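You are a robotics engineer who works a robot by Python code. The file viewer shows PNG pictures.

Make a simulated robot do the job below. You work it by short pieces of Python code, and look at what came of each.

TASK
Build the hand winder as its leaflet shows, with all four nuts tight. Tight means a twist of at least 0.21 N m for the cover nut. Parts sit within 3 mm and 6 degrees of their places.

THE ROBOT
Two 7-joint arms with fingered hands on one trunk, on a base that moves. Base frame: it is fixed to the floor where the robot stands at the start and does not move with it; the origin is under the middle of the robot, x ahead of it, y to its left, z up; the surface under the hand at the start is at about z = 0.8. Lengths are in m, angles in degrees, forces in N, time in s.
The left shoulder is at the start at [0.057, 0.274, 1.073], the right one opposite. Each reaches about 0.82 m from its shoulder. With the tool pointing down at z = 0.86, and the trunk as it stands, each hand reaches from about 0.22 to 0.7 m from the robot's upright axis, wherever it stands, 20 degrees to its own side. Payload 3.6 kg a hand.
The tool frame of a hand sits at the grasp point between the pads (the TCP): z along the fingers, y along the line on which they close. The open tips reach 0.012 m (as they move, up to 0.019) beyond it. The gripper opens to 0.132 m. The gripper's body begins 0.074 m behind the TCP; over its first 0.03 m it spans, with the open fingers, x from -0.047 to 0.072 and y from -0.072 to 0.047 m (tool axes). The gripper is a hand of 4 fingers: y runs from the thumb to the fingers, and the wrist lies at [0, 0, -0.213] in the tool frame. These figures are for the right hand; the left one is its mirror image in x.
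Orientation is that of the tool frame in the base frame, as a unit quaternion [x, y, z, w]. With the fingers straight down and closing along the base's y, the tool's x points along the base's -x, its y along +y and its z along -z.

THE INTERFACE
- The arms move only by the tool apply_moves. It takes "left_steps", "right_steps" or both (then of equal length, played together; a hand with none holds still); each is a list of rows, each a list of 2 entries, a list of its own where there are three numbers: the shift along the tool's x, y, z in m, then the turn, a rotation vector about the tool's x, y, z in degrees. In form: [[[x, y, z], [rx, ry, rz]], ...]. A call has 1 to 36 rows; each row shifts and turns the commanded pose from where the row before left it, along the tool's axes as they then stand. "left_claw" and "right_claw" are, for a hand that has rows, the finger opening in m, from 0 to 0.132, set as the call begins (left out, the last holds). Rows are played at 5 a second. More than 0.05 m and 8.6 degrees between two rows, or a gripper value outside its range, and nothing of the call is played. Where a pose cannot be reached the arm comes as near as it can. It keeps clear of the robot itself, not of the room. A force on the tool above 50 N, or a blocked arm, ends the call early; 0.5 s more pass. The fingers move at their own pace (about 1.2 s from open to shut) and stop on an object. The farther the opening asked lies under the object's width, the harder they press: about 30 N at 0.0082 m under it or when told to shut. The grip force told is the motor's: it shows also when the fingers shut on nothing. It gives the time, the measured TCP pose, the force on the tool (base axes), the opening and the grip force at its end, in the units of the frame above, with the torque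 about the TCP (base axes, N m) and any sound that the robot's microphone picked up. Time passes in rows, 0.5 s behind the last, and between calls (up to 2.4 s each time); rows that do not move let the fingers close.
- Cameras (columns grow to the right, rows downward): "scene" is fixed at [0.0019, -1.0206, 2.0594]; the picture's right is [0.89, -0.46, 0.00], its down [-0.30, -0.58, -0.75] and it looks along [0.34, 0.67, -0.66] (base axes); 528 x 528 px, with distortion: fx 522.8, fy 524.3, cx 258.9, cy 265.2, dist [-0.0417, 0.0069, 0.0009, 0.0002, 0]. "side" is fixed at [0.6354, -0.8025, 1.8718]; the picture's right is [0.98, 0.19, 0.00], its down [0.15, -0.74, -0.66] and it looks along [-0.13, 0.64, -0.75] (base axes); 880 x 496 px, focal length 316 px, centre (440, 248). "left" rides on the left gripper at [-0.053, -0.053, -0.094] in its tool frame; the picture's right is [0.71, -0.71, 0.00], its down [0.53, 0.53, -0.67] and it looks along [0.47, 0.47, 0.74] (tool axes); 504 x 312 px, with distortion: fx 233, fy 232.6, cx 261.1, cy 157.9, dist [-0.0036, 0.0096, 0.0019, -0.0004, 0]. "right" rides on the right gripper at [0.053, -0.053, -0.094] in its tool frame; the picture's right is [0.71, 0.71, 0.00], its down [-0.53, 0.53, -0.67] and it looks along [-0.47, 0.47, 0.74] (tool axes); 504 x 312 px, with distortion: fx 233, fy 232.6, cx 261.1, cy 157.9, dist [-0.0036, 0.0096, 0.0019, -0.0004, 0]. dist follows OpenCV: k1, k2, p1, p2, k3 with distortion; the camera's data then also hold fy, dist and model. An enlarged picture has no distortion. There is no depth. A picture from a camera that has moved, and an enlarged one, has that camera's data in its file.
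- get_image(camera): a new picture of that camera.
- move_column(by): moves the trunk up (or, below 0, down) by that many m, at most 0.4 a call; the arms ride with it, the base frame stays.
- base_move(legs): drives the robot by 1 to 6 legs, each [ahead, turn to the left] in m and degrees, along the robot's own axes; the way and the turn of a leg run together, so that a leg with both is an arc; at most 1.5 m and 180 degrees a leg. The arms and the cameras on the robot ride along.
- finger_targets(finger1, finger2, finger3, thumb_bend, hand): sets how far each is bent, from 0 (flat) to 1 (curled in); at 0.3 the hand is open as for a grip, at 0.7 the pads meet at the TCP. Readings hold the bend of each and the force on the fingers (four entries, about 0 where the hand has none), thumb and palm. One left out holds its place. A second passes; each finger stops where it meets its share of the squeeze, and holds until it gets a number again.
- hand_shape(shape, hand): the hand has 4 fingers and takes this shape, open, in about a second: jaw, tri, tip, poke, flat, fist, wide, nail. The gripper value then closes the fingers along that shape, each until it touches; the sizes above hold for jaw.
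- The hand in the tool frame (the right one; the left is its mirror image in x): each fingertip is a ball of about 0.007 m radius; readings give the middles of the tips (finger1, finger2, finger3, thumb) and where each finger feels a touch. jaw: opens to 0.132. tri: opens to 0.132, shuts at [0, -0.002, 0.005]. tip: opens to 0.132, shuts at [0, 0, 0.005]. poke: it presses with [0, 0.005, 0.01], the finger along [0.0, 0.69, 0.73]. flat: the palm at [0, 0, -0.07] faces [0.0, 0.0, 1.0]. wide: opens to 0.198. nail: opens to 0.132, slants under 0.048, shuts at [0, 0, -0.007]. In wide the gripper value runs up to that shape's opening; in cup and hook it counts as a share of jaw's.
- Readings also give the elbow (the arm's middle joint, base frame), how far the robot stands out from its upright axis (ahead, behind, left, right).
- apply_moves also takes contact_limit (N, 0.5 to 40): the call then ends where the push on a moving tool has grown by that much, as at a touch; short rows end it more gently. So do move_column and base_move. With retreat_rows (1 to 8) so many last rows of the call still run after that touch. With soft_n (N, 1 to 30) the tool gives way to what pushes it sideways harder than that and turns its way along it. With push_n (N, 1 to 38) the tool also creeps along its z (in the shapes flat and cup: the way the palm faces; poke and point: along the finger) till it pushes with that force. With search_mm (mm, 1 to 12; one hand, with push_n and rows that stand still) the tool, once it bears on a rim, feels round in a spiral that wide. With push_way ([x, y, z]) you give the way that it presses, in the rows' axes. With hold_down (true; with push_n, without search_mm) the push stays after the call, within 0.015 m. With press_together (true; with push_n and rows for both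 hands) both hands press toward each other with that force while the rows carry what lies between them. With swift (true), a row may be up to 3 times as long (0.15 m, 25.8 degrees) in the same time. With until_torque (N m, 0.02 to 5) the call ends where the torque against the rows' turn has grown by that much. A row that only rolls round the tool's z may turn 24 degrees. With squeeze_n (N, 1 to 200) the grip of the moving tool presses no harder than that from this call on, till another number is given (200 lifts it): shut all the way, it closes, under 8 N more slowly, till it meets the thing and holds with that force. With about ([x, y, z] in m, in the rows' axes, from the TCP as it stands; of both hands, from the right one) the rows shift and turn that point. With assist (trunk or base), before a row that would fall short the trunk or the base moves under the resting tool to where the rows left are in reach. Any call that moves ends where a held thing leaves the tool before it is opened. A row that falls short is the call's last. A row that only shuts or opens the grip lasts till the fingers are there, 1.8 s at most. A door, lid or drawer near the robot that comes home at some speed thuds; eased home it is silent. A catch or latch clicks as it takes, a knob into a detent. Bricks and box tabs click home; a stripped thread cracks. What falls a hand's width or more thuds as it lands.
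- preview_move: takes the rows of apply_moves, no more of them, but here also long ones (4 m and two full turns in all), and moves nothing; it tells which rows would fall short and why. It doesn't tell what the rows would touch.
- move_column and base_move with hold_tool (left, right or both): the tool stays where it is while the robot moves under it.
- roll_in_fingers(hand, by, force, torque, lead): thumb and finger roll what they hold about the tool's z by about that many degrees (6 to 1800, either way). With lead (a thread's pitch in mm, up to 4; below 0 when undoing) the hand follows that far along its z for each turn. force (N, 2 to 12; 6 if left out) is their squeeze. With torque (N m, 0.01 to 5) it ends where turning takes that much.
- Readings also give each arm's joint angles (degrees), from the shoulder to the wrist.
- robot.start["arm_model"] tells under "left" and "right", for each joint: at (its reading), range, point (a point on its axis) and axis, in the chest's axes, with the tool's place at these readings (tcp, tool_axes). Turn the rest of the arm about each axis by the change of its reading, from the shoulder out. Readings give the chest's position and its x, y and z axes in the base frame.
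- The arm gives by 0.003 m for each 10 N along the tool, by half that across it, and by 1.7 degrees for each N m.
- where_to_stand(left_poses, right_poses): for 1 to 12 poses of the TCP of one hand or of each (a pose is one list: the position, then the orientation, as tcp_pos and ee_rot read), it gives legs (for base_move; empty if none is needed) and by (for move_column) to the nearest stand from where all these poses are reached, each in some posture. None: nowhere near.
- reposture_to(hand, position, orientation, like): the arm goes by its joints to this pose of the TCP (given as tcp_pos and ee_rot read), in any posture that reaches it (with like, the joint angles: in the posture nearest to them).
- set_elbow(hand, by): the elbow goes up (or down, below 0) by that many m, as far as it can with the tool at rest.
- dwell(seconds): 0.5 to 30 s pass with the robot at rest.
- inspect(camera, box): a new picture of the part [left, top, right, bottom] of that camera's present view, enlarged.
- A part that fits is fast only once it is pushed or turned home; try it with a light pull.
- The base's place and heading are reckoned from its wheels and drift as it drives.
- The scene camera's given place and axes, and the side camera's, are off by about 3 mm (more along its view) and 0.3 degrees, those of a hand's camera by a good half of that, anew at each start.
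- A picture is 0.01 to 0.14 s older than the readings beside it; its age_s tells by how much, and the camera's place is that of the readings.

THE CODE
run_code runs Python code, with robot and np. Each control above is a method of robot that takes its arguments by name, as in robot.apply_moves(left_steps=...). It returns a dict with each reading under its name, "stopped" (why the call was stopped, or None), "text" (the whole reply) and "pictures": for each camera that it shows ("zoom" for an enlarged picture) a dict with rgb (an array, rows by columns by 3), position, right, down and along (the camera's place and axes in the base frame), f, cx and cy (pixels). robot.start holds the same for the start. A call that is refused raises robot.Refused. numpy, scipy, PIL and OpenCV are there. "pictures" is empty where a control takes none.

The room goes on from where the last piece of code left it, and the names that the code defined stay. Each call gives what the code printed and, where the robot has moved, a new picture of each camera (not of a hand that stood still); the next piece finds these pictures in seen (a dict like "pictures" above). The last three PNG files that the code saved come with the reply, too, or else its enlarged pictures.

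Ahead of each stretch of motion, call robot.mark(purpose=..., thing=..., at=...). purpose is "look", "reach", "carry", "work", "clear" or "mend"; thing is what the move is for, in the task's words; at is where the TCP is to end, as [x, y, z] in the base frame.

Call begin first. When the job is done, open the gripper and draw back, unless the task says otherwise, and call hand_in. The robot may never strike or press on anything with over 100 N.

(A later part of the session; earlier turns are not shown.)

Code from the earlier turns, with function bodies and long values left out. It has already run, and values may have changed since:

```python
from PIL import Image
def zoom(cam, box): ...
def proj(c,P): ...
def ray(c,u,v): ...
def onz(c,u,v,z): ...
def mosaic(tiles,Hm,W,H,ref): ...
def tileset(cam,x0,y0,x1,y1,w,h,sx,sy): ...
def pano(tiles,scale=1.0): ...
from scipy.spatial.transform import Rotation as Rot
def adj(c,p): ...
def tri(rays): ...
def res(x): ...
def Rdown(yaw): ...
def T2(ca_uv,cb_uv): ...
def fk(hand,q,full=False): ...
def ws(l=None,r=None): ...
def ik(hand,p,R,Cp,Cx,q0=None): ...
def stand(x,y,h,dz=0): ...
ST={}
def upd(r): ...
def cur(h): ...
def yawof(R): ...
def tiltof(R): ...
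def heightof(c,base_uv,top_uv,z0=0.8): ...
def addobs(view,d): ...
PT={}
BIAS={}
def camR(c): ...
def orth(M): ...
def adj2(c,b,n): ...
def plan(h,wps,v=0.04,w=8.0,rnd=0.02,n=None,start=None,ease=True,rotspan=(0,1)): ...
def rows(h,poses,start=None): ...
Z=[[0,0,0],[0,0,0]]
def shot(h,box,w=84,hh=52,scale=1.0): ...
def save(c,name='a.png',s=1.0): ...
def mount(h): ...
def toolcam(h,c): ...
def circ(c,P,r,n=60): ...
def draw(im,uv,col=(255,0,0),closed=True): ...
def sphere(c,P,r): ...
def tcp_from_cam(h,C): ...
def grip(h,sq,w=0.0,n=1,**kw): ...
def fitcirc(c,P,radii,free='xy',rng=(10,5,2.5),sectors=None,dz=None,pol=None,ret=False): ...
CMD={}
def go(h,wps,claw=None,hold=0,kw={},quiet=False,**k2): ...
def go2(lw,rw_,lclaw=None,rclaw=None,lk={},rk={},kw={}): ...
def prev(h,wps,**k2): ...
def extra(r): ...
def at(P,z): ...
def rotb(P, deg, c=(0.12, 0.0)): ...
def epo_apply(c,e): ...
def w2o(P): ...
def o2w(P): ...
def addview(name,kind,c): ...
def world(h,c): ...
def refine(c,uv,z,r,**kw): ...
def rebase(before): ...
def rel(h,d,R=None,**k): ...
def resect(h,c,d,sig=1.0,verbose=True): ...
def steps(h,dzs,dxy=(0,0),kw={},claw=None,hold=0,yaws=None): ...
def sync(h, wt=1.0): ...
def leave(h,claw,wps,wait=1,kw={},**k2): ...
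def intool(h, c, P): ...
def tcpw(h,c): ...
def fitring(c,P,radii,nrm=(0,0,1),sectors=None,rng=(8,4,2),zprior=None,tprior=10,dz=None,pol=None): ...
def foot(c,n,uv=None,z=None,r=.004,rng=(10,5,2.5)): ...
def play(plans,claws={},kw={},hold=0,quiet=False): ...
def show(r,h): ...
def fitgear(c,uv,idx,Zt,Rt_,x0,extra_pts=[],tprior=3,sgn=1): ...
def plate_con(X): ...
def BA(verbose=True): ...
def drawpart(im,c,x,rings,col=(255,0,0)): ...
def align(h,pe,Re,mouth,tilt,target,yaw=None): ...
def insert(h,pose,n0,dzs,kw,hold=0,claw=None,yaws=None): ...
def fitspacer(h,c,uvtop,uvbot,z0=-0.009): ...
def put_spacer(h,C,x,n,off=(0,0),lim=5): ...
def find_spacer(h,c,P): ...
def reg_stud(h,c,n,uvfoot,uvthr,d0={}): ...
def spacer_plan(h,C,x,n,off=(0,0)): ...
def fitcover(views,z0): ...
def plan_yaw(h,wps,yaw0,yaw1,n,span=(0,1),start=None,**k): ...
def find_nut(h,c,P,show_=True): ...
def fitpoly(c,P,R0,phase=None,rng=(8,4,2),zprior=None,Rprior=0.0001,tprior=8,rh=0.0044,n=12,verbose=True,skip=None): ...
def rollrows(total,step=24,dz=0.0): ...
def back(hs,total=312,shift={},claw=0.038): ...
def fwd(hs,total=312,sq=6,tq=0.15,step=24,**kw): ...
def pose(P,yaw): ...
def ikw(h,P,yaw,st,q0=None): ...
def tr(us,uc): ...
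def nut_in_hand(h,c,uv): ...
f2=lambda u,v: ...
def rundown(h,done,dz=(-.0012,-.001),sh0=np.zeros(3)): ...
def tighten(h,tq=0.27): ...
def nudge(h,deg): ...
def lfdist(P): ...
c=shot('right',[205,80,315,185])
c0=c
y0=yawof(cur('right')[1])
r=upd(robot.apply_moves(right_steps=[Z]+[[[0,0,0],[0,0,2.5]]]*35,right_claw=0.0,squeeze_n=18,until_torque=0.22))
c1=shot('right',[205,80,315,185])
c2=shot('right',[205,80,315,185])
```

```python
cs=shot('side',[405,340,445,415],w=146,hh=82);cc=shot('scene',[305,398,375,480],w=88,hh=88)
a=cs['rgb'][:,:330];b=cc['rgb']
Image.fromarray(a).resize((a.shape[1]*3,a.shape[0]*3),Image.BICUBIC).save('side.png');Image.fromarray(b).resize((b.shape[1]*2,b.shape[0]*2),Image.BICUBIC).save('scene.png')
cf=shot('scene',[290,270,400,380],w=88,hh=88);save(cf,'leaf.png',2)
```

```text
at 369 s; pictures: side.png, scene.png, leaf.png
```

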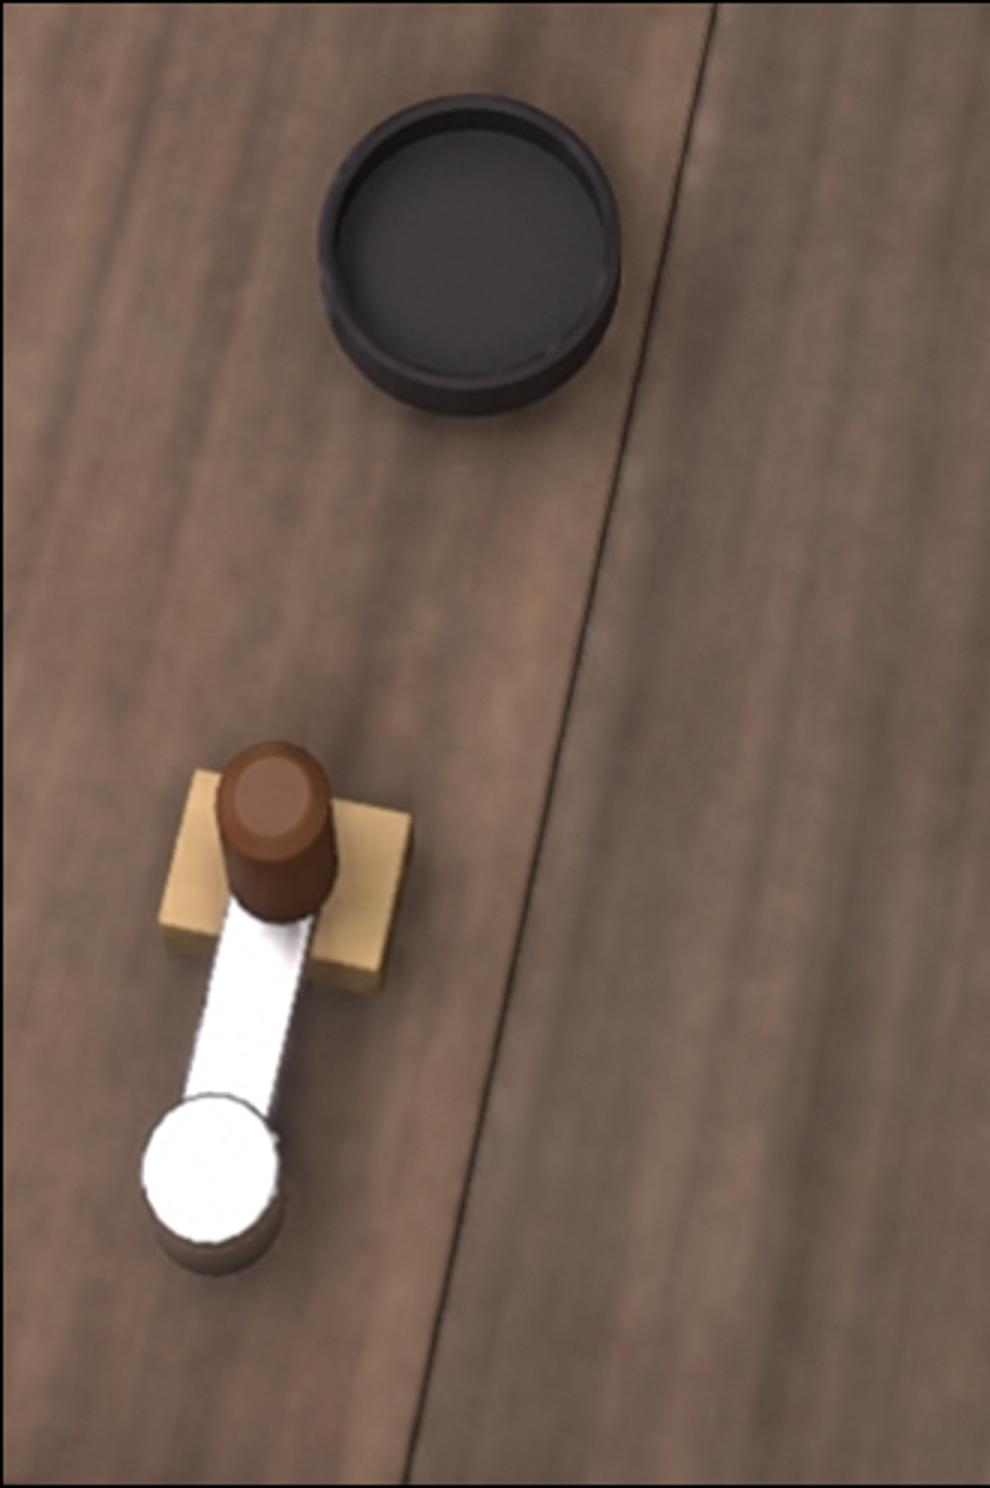

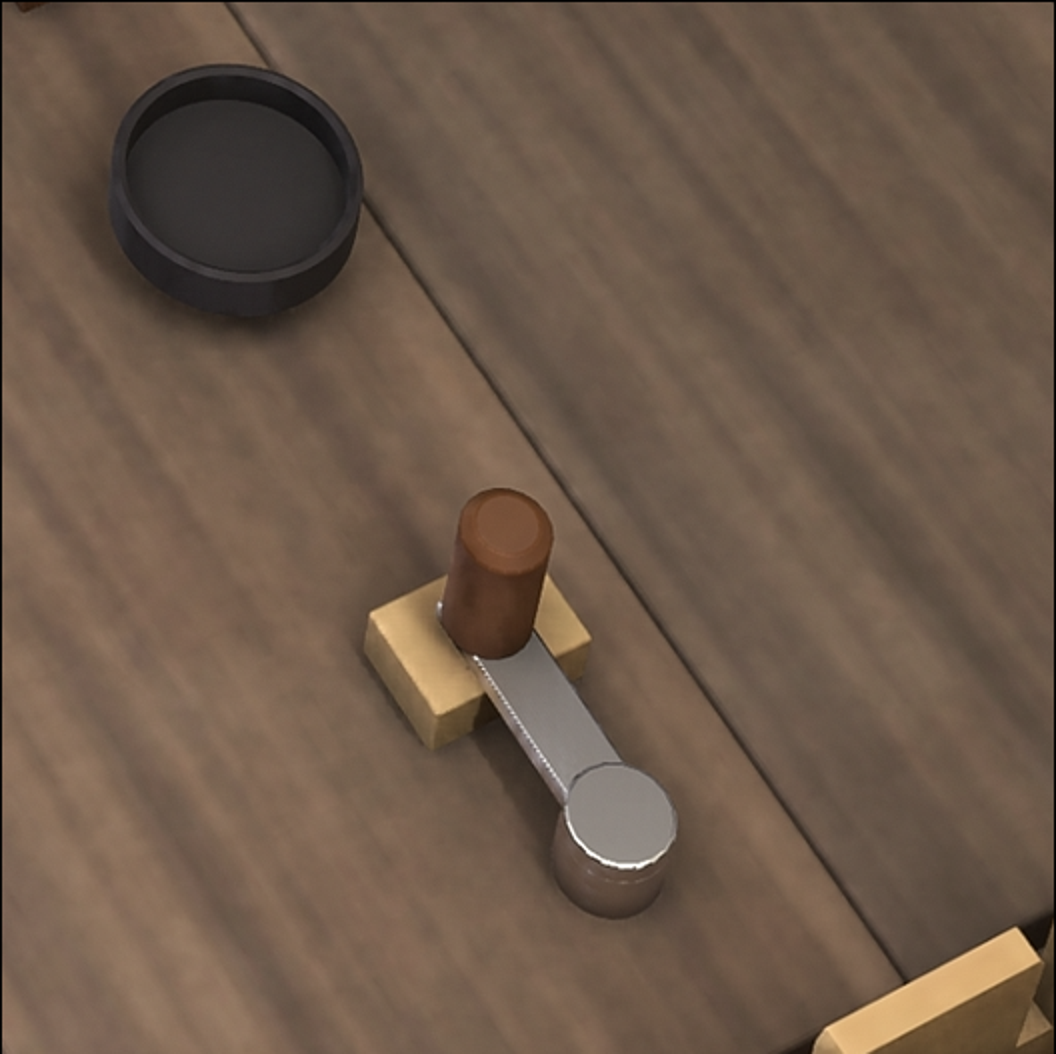

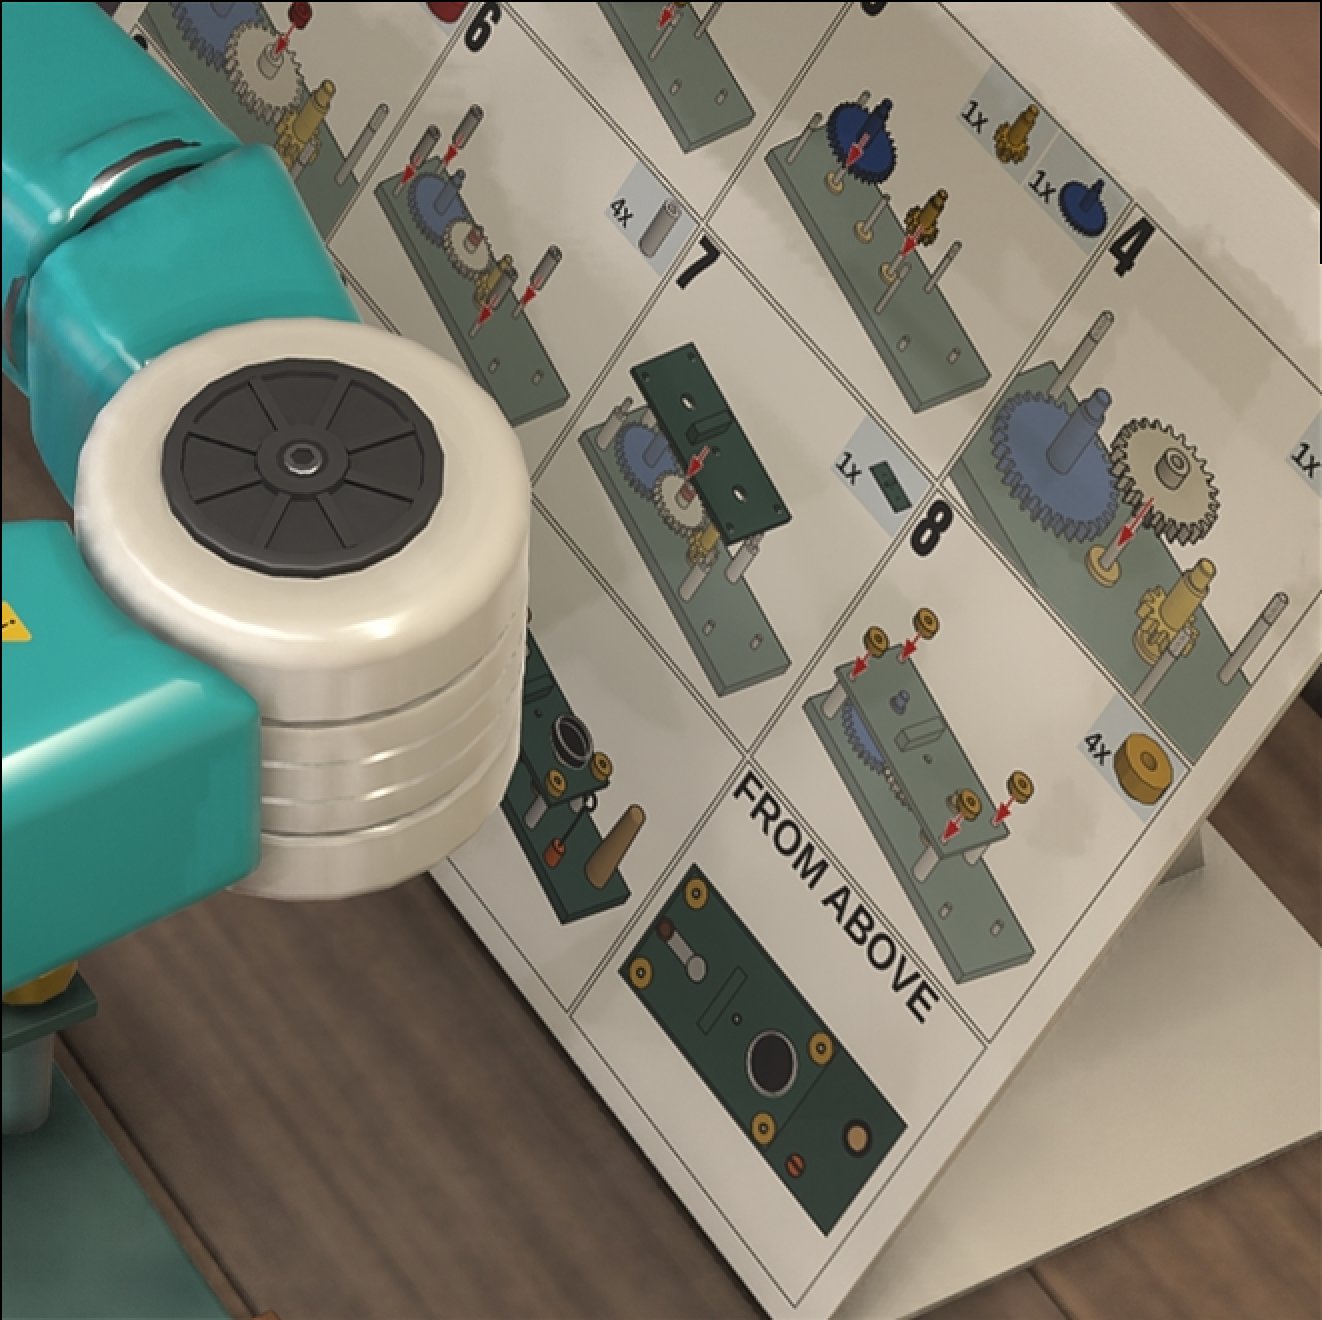

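```python
S_=adj2(cs,BIAS['side'],np.zeros(6));C_=adj2(cc,BIAS['scene'],np.zeros(6))
def tr2(a,b): return tr(np.array(a)/3,np.array(b)/2)
hub=tr2((210,1168),(620,815));knob=tr2((272,794),(505,526));print('hub',hub,'knob',knob,'drum',tr2((469,242),(236,174)),'blk',tr2((411,815),(548,573)),tr2((379,971),(591,637)))
print('arm',[onz(S_,*np.array(u)/3,0.817) for u in((232,897),(309,921),(186,1098),(272,1115))])
print('rack',onz(C_,1018/2,928/2,.82),onz(C_,1018/2,928/2,.85))
PT['hub']=hub;PT['knob']=knob
CMD['right']=(cur('right')[0],Rdown(yawof(cur('right')[1])));y0=yawof(CMD['right'][1])
ya=np.degrees(np.arctan2(*(knob-hub)[[1,0]]));print('arm dir',ya)
pr=plan_yaw('right',[at(CMD['right'][0],.93),(0.525,-0.30,0.93),at(hub,.915),at(hub,.842)],y0,45+ya,20,span=(0.1,0.8),rnd=0.035)
t=robot.preview_move(right_steps=rows('right',pr,CMD['right']))['text'];print(t.split('\n')[0])
print([p.round(3).tolist() for p,R in pr])
```

```text
hub [ 0.5131 -0.5513  0.8203] knob [ 0.5135 -0.5006  0.8573] drum [ 0.5224 -0.3864  0.8253] blk [ 0.5343 -0.4904  0.8123] [ 0.5336 -0.5128  0.8141]
arm [array([ 0.5058, -0.5067,  0.817 ]), array([ 0.52 , -0.508,  0.817]), array([ 0.5059, -0.5403,  0.817 ]), array([ 0.5211, -0.5401,  0.817 ])]
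rack [ 0.5724 -0.6092  0.82  ] [ 0.5586 -0.619   0.85  ]
arm dir 89.53227675696857
every row is in reach
[[0.532, 0.004, 0.89], [0.532, -0.0, 0.914], [0.531, -0.031, 0.93], [0.53, -0.067, 0.93], [0.529, -0.103, 0.93], [0.529, -0.14, 0.93], [0.528, -0.176, 0.93], [0.527, -0.213, 0.93], [0.526, -0.249, 0.93], [0.525, -0.285, 0.93], [0.524, -0.322, 0.929], [0.522, -0.358, 0.927], [0.521, -0.394, 0.924], [0.519, -0.43, 0.922], [0.517, -0.467, 0.92], [0.515, -0.503, 0.918], [0.514, -0.538, 0.911], [0.513, -0.551, 0.878], [0.513, -0.551, 0.854], [0.513, -0.551, 0.842]]
at 369 s; pictures: scene, side
```

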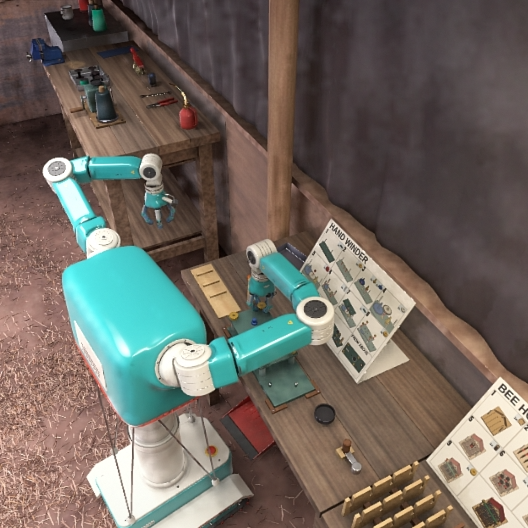

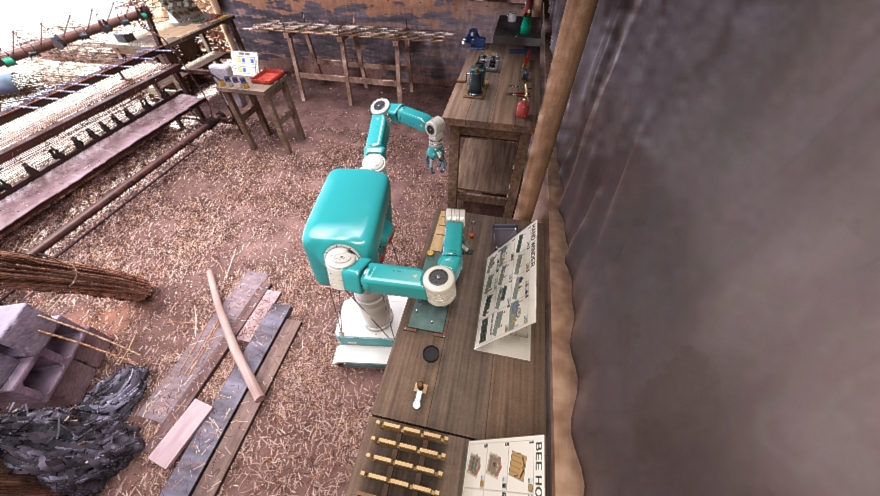

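```python
robot.mark(purpose='reach',thing='crank',at=at(hub,.817))
r=play({'right':[CMD['right']]+pr},{'right':0.044},dict(squeeze_n=10))
c=shot('right',[130,30,400,200]);pw,Rw=tcpw('right',c);tc=toolcam('right',c);Q=Rw.inv().apply(hub-pw);print('pred',Q)
im=c['rgb'].copy();draw(im,circ(tc,Q,.012));draw(im,circ(tc,Q+[0,0,.0216],.012),(0,255,0));Image.fromarray(im).save('a.png')
```

```text
right t 374.4  p [ 0.5076 -0.5514  0.8403] yaw 133.7 tilt [0.03 0.36] F [-0.1, -0.1, 0.1] M [-0.02, 0.01, -0.02] w 0.0438 gf 0.0
   tips [[29.4, 0.1, 7.0], [0.3, 28.9, 5.4], [-29.4, 0.3, 4.6], [-0.6, -28.8, 5.8]] ff [0.1, 0.0, 0.1, 0.0, 0.1, 0.0] q [57.4, 119.2, -77.0, 108.1, -70.9, 64.2, -34.9]
   meas-cmd mm [-5.5 -0.1 -1.7]
pred [ 0.0047 -0.0041  0.0196]
at 374 s; pictures: scene, right, side, a.png
```

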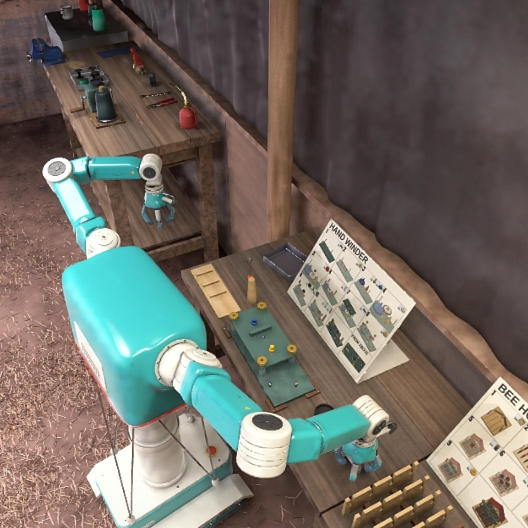

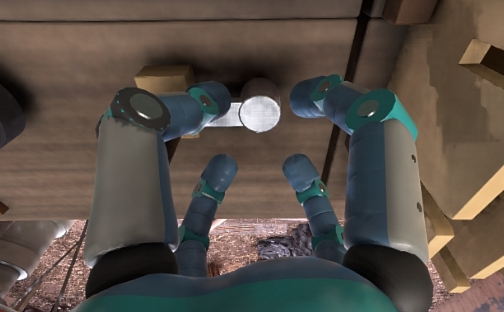

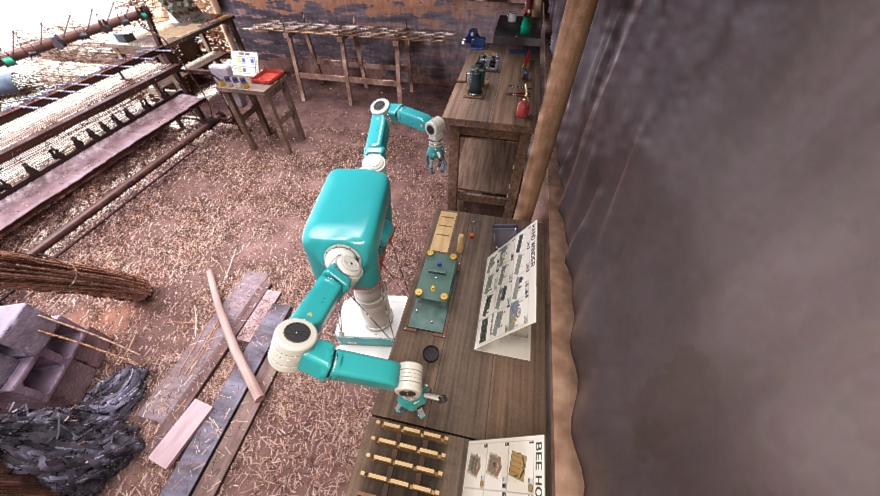

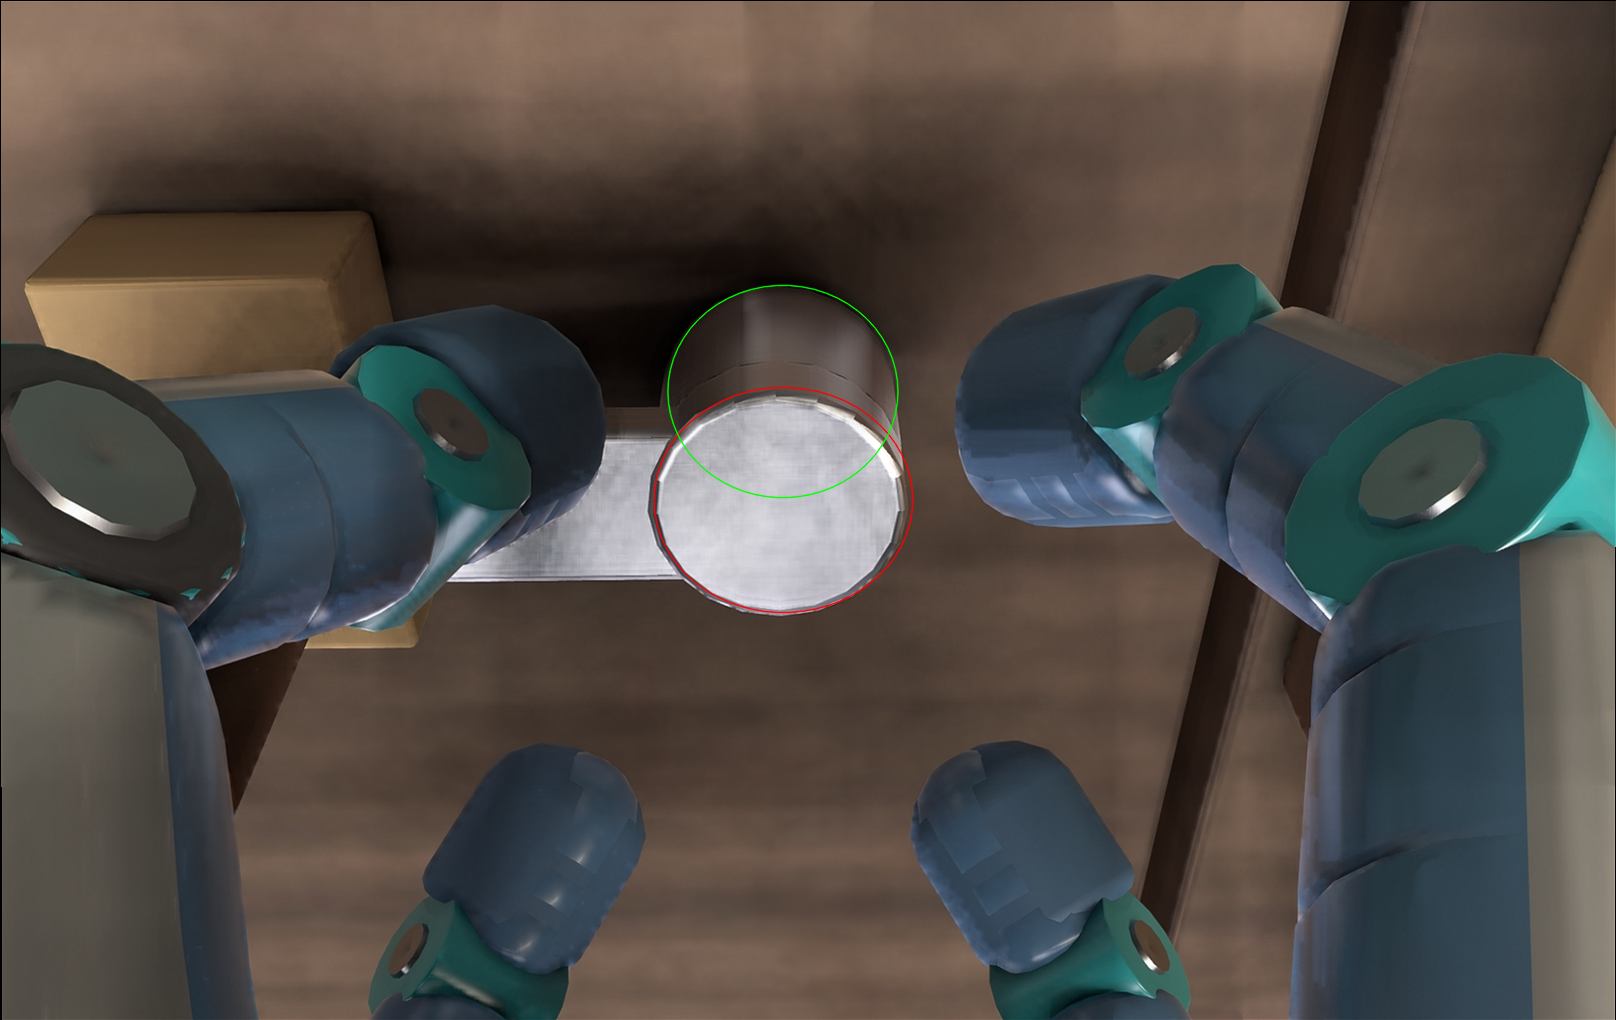

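```python
Q0=onz(tc,777,508,Q[2]);Qh,rr=fitcirc(tc,Q0,[.012],'xyr',rng=(6,3));print(Q0,Qh)
d=Rw.apply(Qh);print(d)
p0=CMD['right'][0];tg=p0+[d[0],d[1],d[2]-0.0005]
r=go('right',[p0+[d[0]*.9,d[1]*.9,-0.008],(tg,yawof(CMD['right'][1])+0.8)],n=4,claw=0.040,kw=dict(contact_limit=4),rnd=0.005)
c=shot('right',[190,70,330,190]);tc=toolcam('right',c);im=c['rgb'].copy();draw(im,circ(tc,np.array([0,0,-.0005]),.012));Image.fromarray(im).save('a.png')
```

```text
fit [ 0.0039 -0.0042  0.0196] [0.0118] inl 0.74 72
[ 0.0042 -0.0044  0.0196] [ 0.0039 -0.0042  0.0196]
[ 0.0057  0.0002 -0.0196]
right t 375.8  p [ 0.5126 -0.551   0.8193] yaw 134.8 tilt [-0.08  0.41] F [-0.3, -0.6, -0.1] M [0.02, 0.01, -0.03] w 0.0397 gf 0.0
   tips [[27.0, 0.2, 5.3], [0.4, 26.9, 5.5], [-27.0, 0.2, 4.6], [-0.3, -26.3, 5.0]] ff [0.0, 0.0, 0.0, 0.1, 0.0, 0.1] q [56.0, 116.7, -77.9, 107.3, -72.3, 61.8, -34.9]
   meas-cmd mm [-6.2  0.1 -2.6]
at 376 s; pictures: scene, right, side, a.png
```

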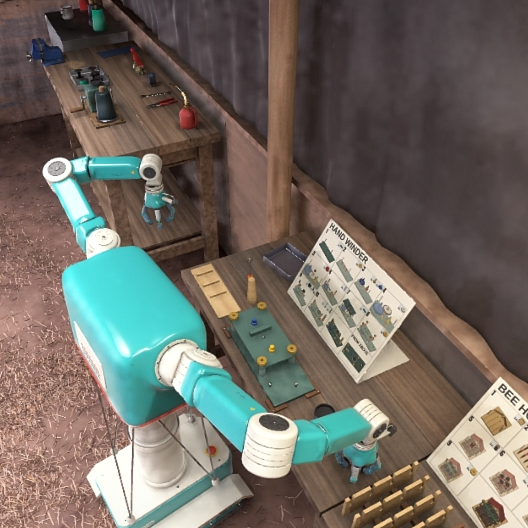

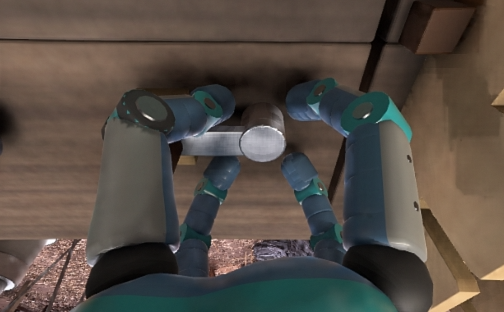

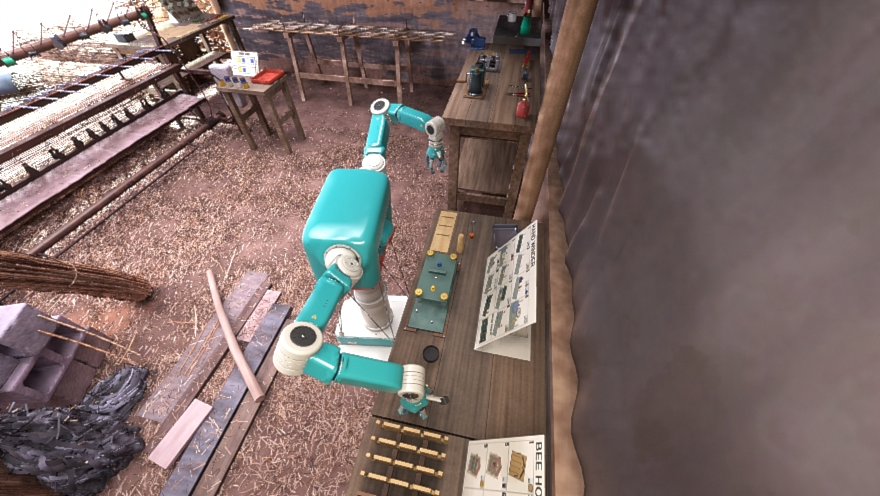

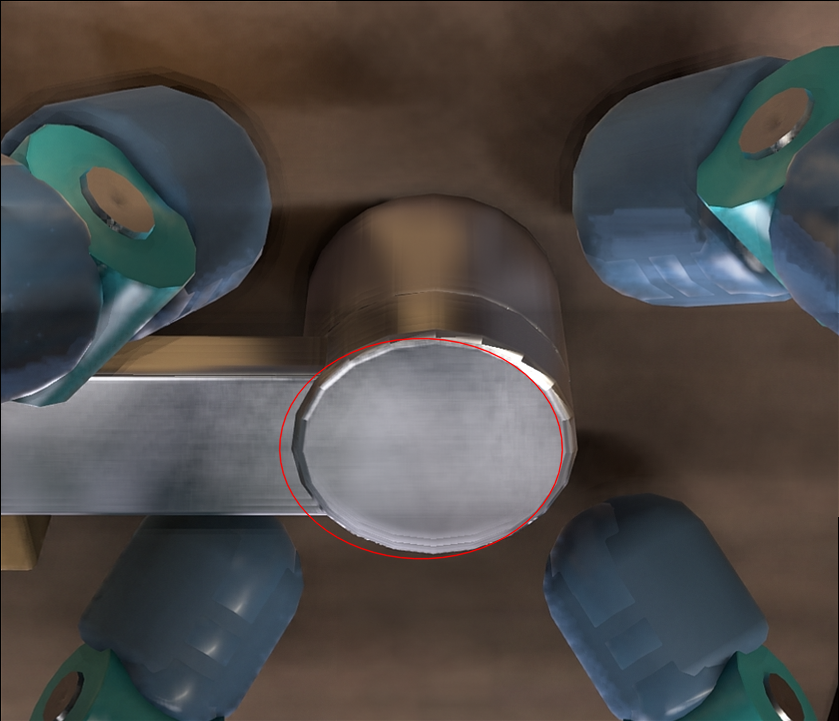

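```python
r=grip('right',10,n=2)
c=shot('right',[190,70,330,190]);tc=toolcam('right',c);im=c['rgb'].copy();draw(im,circ(tc,np.array([0,0,-.0005]),.012));Image.fromarray(im).save('a.png')
```

```text
right t 377.2  p [ 0.5127 -0.5511  0.8192] yaw 134.6 tilt [-0.12  0.3 ] F [-0.8, -0.5, -0.2] M [-0.02, 0.0, 0.0] w 0.02 gf 9.7
   tips [[13.1, 0.7, 4.1], [0.1, 18.2, 3.9], [-18.2, -0.8, 5.1], [-0.3, -14.4, 4.4]] ff [7.9, 8.3, 9.6, 0.1, 8.7, 0.0] q [56.0, 116.7, -77.9, 107.3, -72.4, 61.8, -34.8]
  >> left_mean force: [-0.16, 0.1, 0.06]
  >> right_mean force: [0.06, 0.13, 0.08]
  >> right_touch: [[0.01, 0.0009, 0.0042], [-0.0009, 0.0142, 0.0035], [-0.014, -0.0002, 0.0043], [-0.0015, -0.0114, 0.0028]]
at 377 s; pictures: scene, right, side, a.png
```

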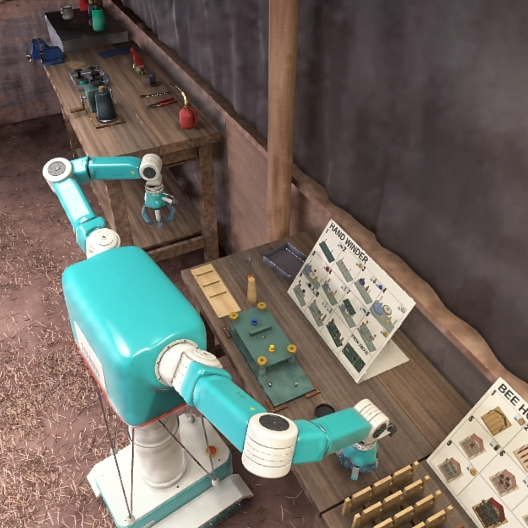

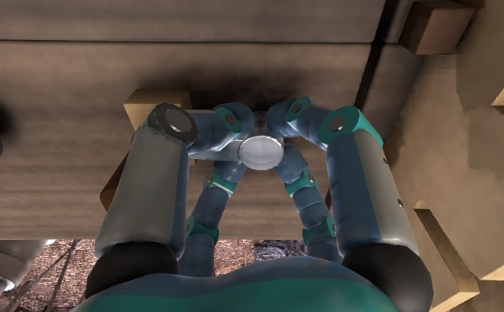

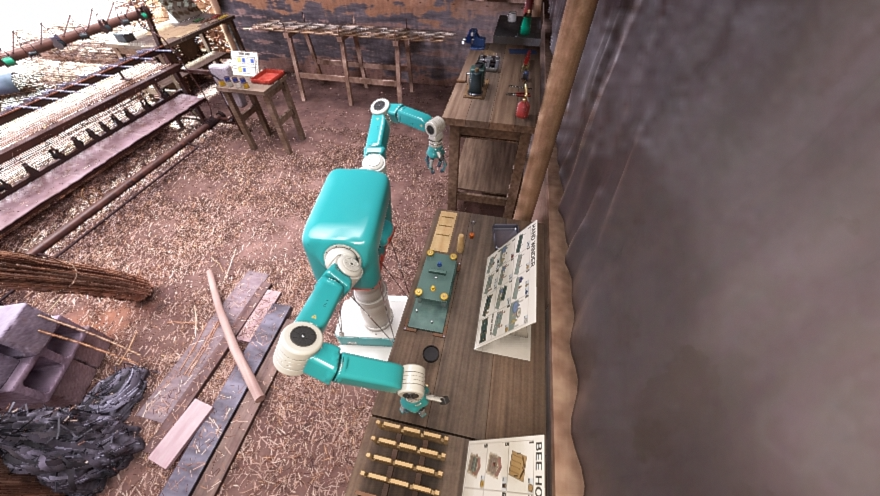

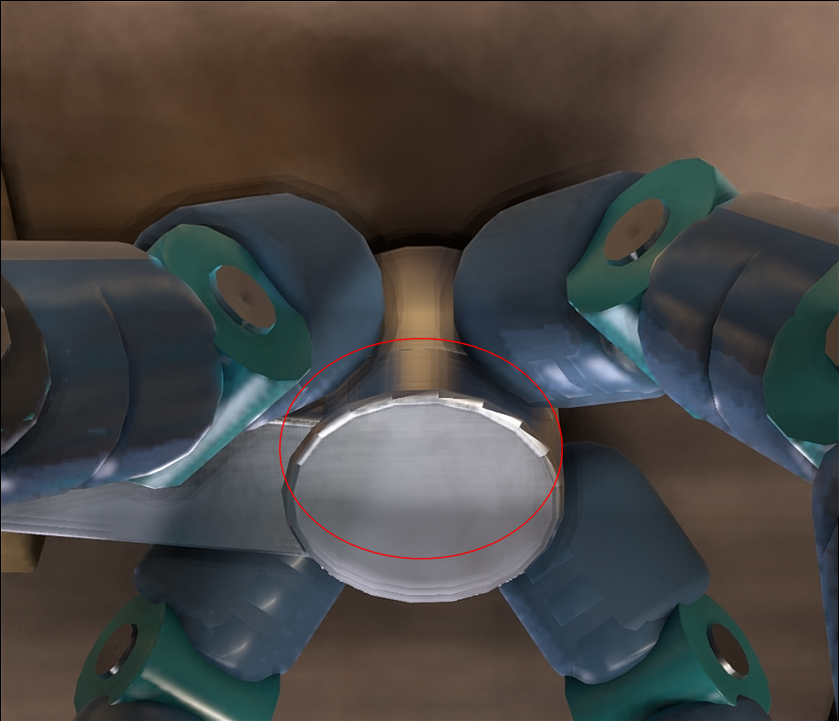

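```python
Q0=onz(tc,425,497,-.001);print(Q0)
x,o=fitring(tc,Q0,[.0118],rng=(8,4,2))
x2,o2=fitring(tc,x[:3],[.0118,.0118,.0118],nrm=(x[3],x[4],1),dz=[0,.0062,.0212],sectors=[None,[(75,105)],[(75,105)]],rng=(8,4,2))
im=c['rgb'].copy()
for u in o2: draw(im,u)
Image.fromarray(im).save('a.png')
cs=shot('side',[385,370,450,425],w=146,hh=82);a=cs['rgb'][:,:420];Image.fromarray(a).resize((a.shape[1]*2,a.shape[0]*2),Image.BICUBIC).save('side.png')
```

```text
[-0.0027  0.0032 -0.001 ]
ring [-3.3  3.8 -1.2] tilt [-0.4  0.8] inl 0.83
ring [-2.7  3.  -2.3] tilt [0.2 0. ] inl 0.70
at 377 s; pictures: a.png, side.png
```

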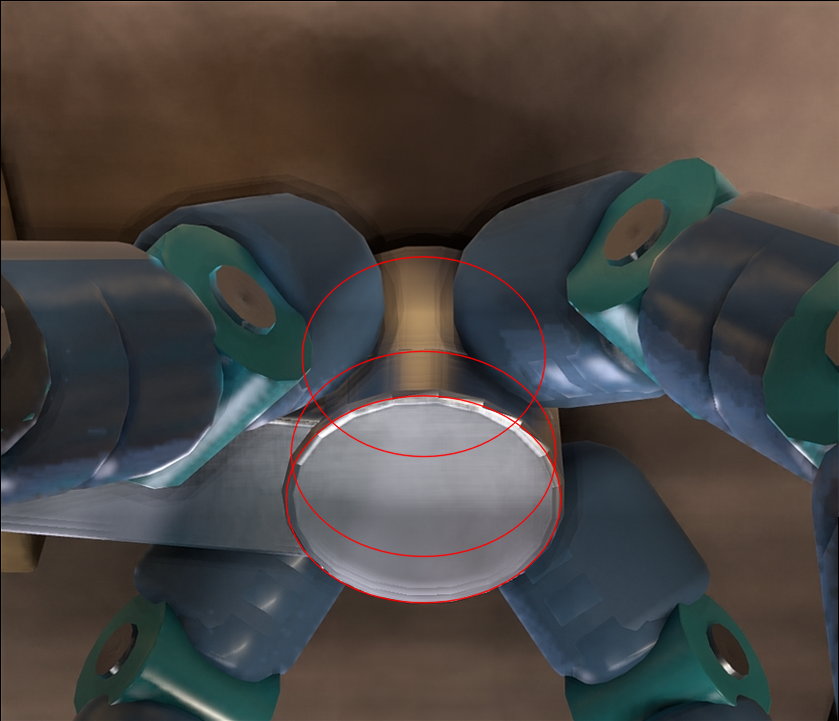

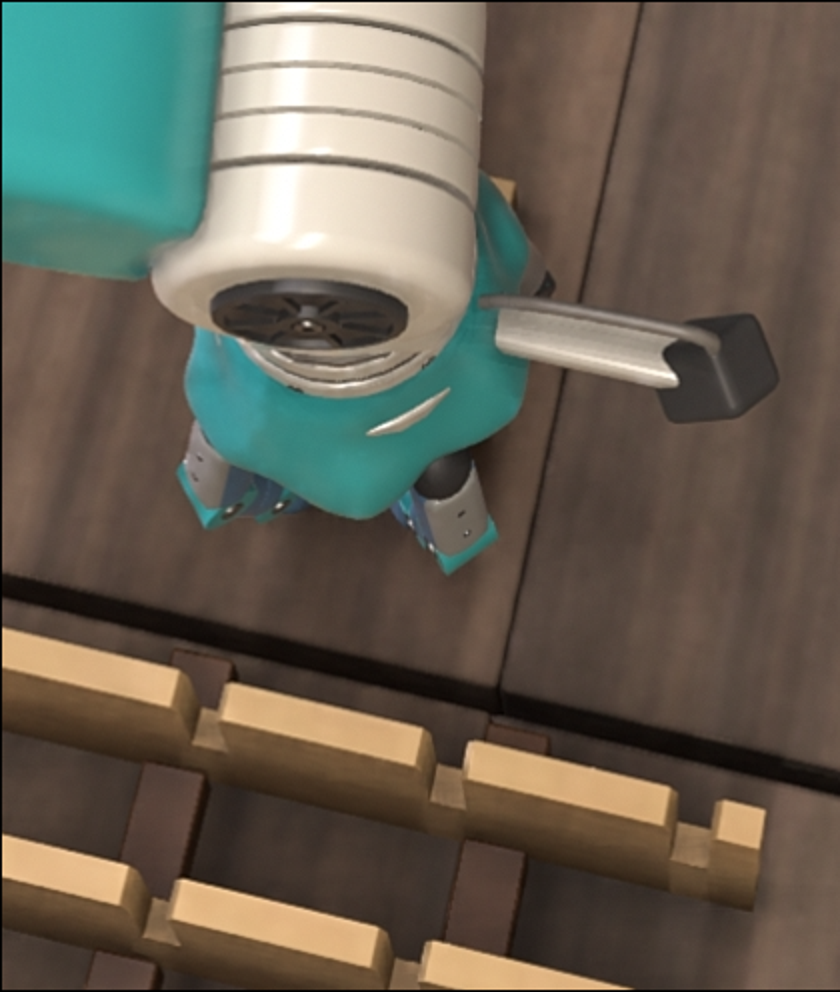

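```python
e=cur('right')[1].apply(onz(tc,5,530,-.001)-onz(tc,300,553,-.001));ad=np.degrees(np.arctan2(e[1],e[0]));print('arm dir',ad)
CMD['right']=(cur('right')[0]+[0,0,.0005],Rot.from_rotvec(np.radians([0,0,0]))*cur('right')[1])
HB=np.array([-.003,.0034,-.0016]);yw=134.6+89.4-ad
T=np.array(at(PT['A1'],.912))-Rdown(yw).apply([HB[0],HB[1],0])
wps=[at(CMD['right'][0],.90),(0.50,-0.30,0.93),at(T,.93),(T,yw)]
if prev('right',wps,rnd=0.035):
    robot.mark(purpose='carry',thing='crank',at=at(T,.888))
    r=go('right',wps,rnd=0.035,v=0.04)
    cr=shot('right',[130,0,400,200]);cw=world('right',cr);im=cr['rgb'].copy()
    for n in('S1','S2','S3','S4'): draw(im,circ(cw,np.array(at(PT[n],.8785)),.003))
    for z in(.867,.881): draw(im,circ(cw,np.array(at(PT['A1'],z)),.006))
    Image.fromarray(im).save('a.png')
```

```text
arm dir 83.22813122562692
every row is in reach
right t 381.1  p [ 0.4874 -0.0387  0.9113] yaw 140.8 tilt [-0.07  0.15] F [-0.4, 0.1, -0.3] M [-0.04, -0.01, -0.02] w 0.0204 gf 9.5
   tips [[13.5, -0.7, 5.1], [-0.3, 16.8, 4.4], [-17.4, 0.1, 4.9], [0.1, -14.2, 3.8]] ff [7.4, 8.3, 9.9, 0.1, 8.2, 0.0] q [93.8, 43.0, -66.8, 117.9, -81.0, 93.2, 52.9]
   meas-cmd mm [-0.   1.4 -0.7]
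  >> right_touch: [[0.0103, 0.0006, 0.0039], [-0.0004, 0.0127, 0.0034], [-0.0141, -0.0004, 0.0038], [-0.0009, -0.0114, 0.0027]]
at 381 s; pictures: scene, right, side, a.png
```

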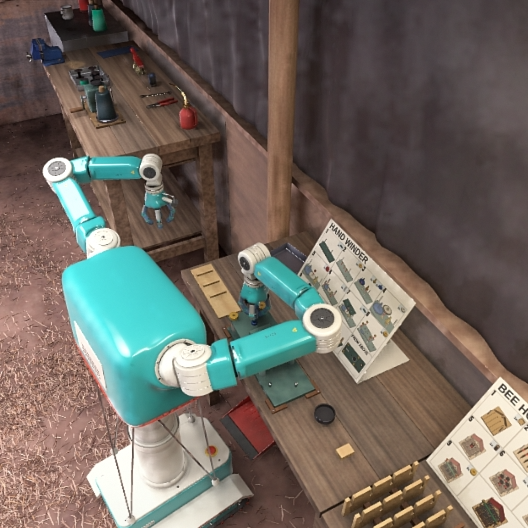

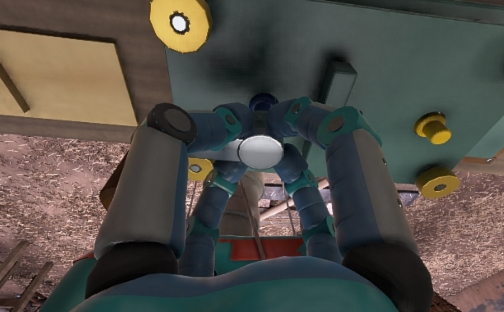

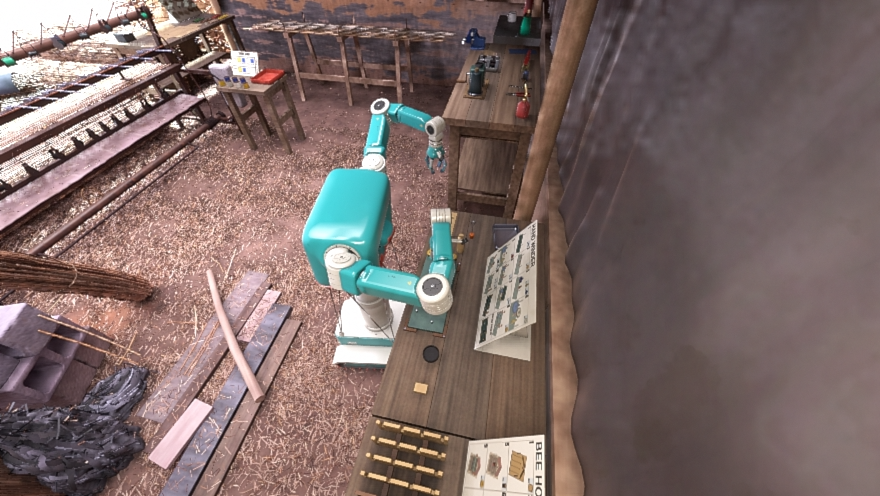

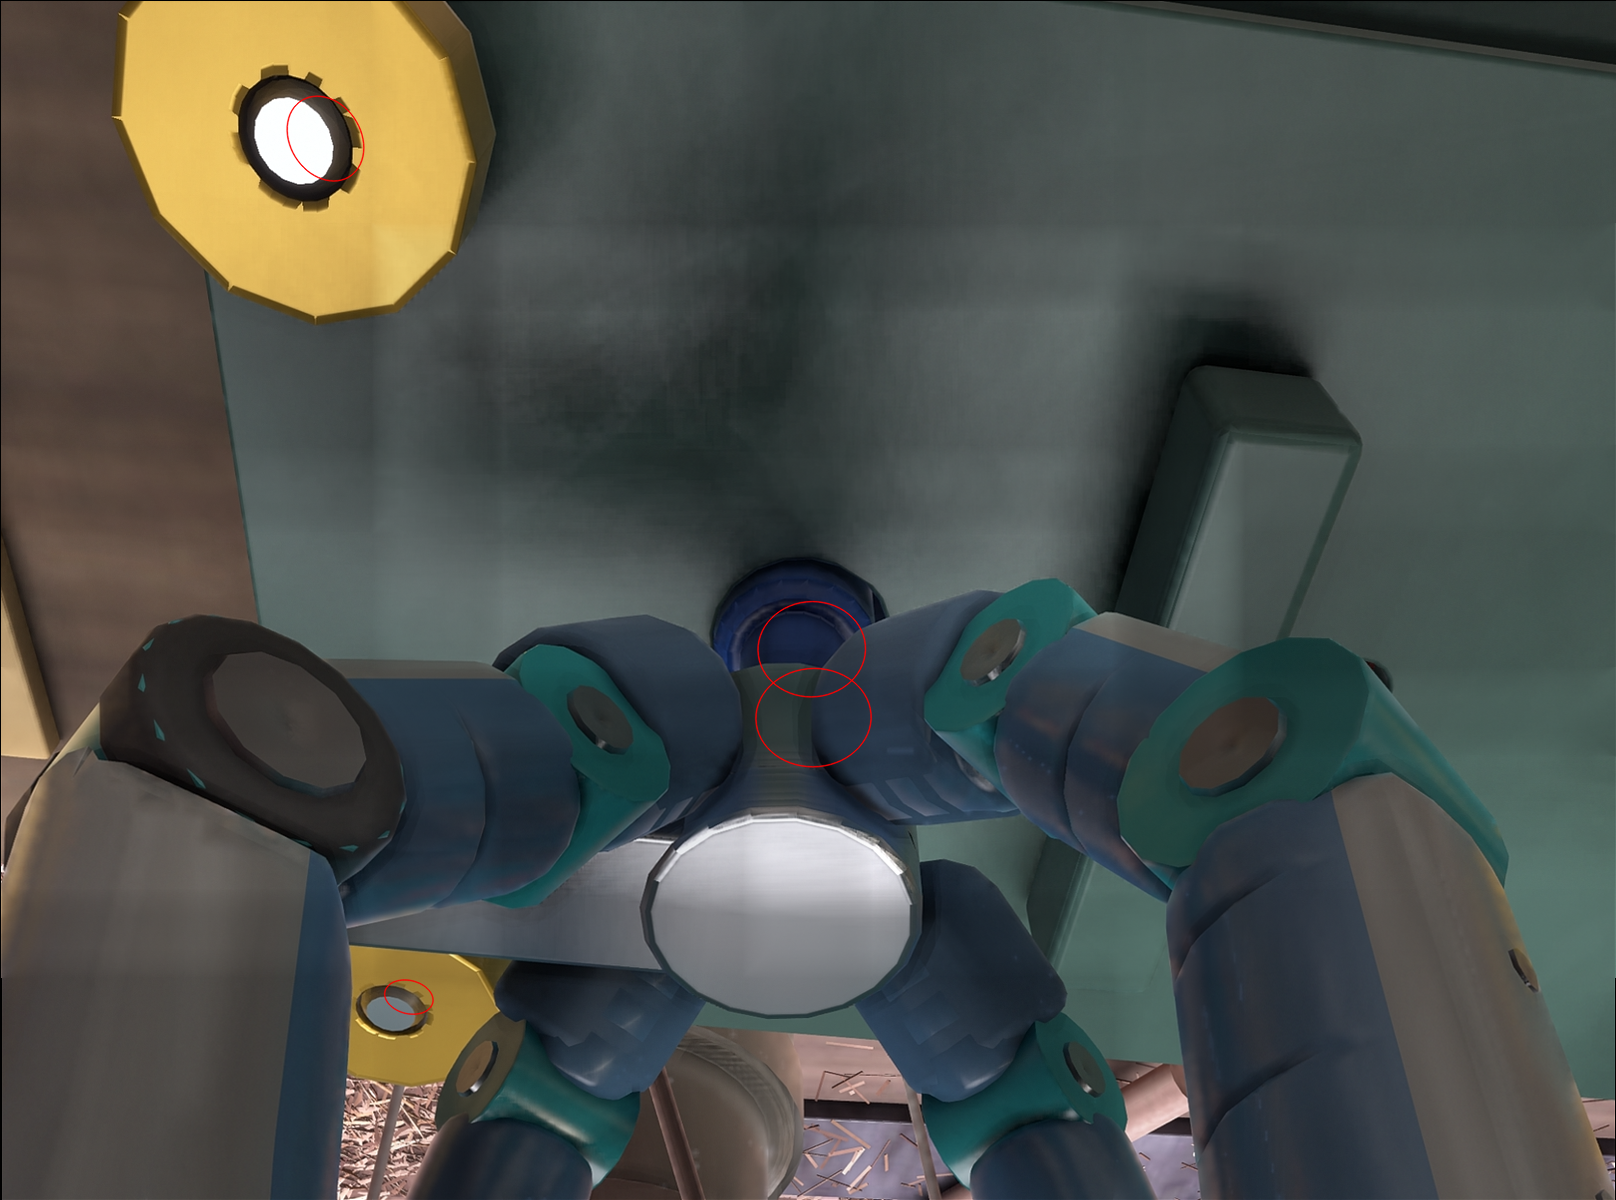

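```python
cr=shot('right',[130,0,470,205]);cw=world('right',cr);im=cr['rgb'].copy()
for n in('S1','S2','S3','S4'): draw(im,circ(cw,np.array(at(PT[n],.8785)),.003));print(n,proj(cw,np.array(at(PT[n],.8785))).round())
for n in('A1','A3'):
    for z in(.867,.881): draw(im,circ(cw,np.array(at(PT[n],z)),.006))
print(im.shape)
Image.fromarray(im[500:,1500:]).save('a.png')
g=(255*(cr['rgb'][520:760,660:960]/255.)**.5).astype(np.uint8);Image.fromarray(g).resize((1200,960),Image.BICUBIC).save('b.png')
```

```text
S1 [408. 997.]
S2 [325. 139.]
S3 [1844. 1110.]
S4 [2501.  406.]
(1230, 2033, 3)
at 381 s; pictures: a.png, b.png
```

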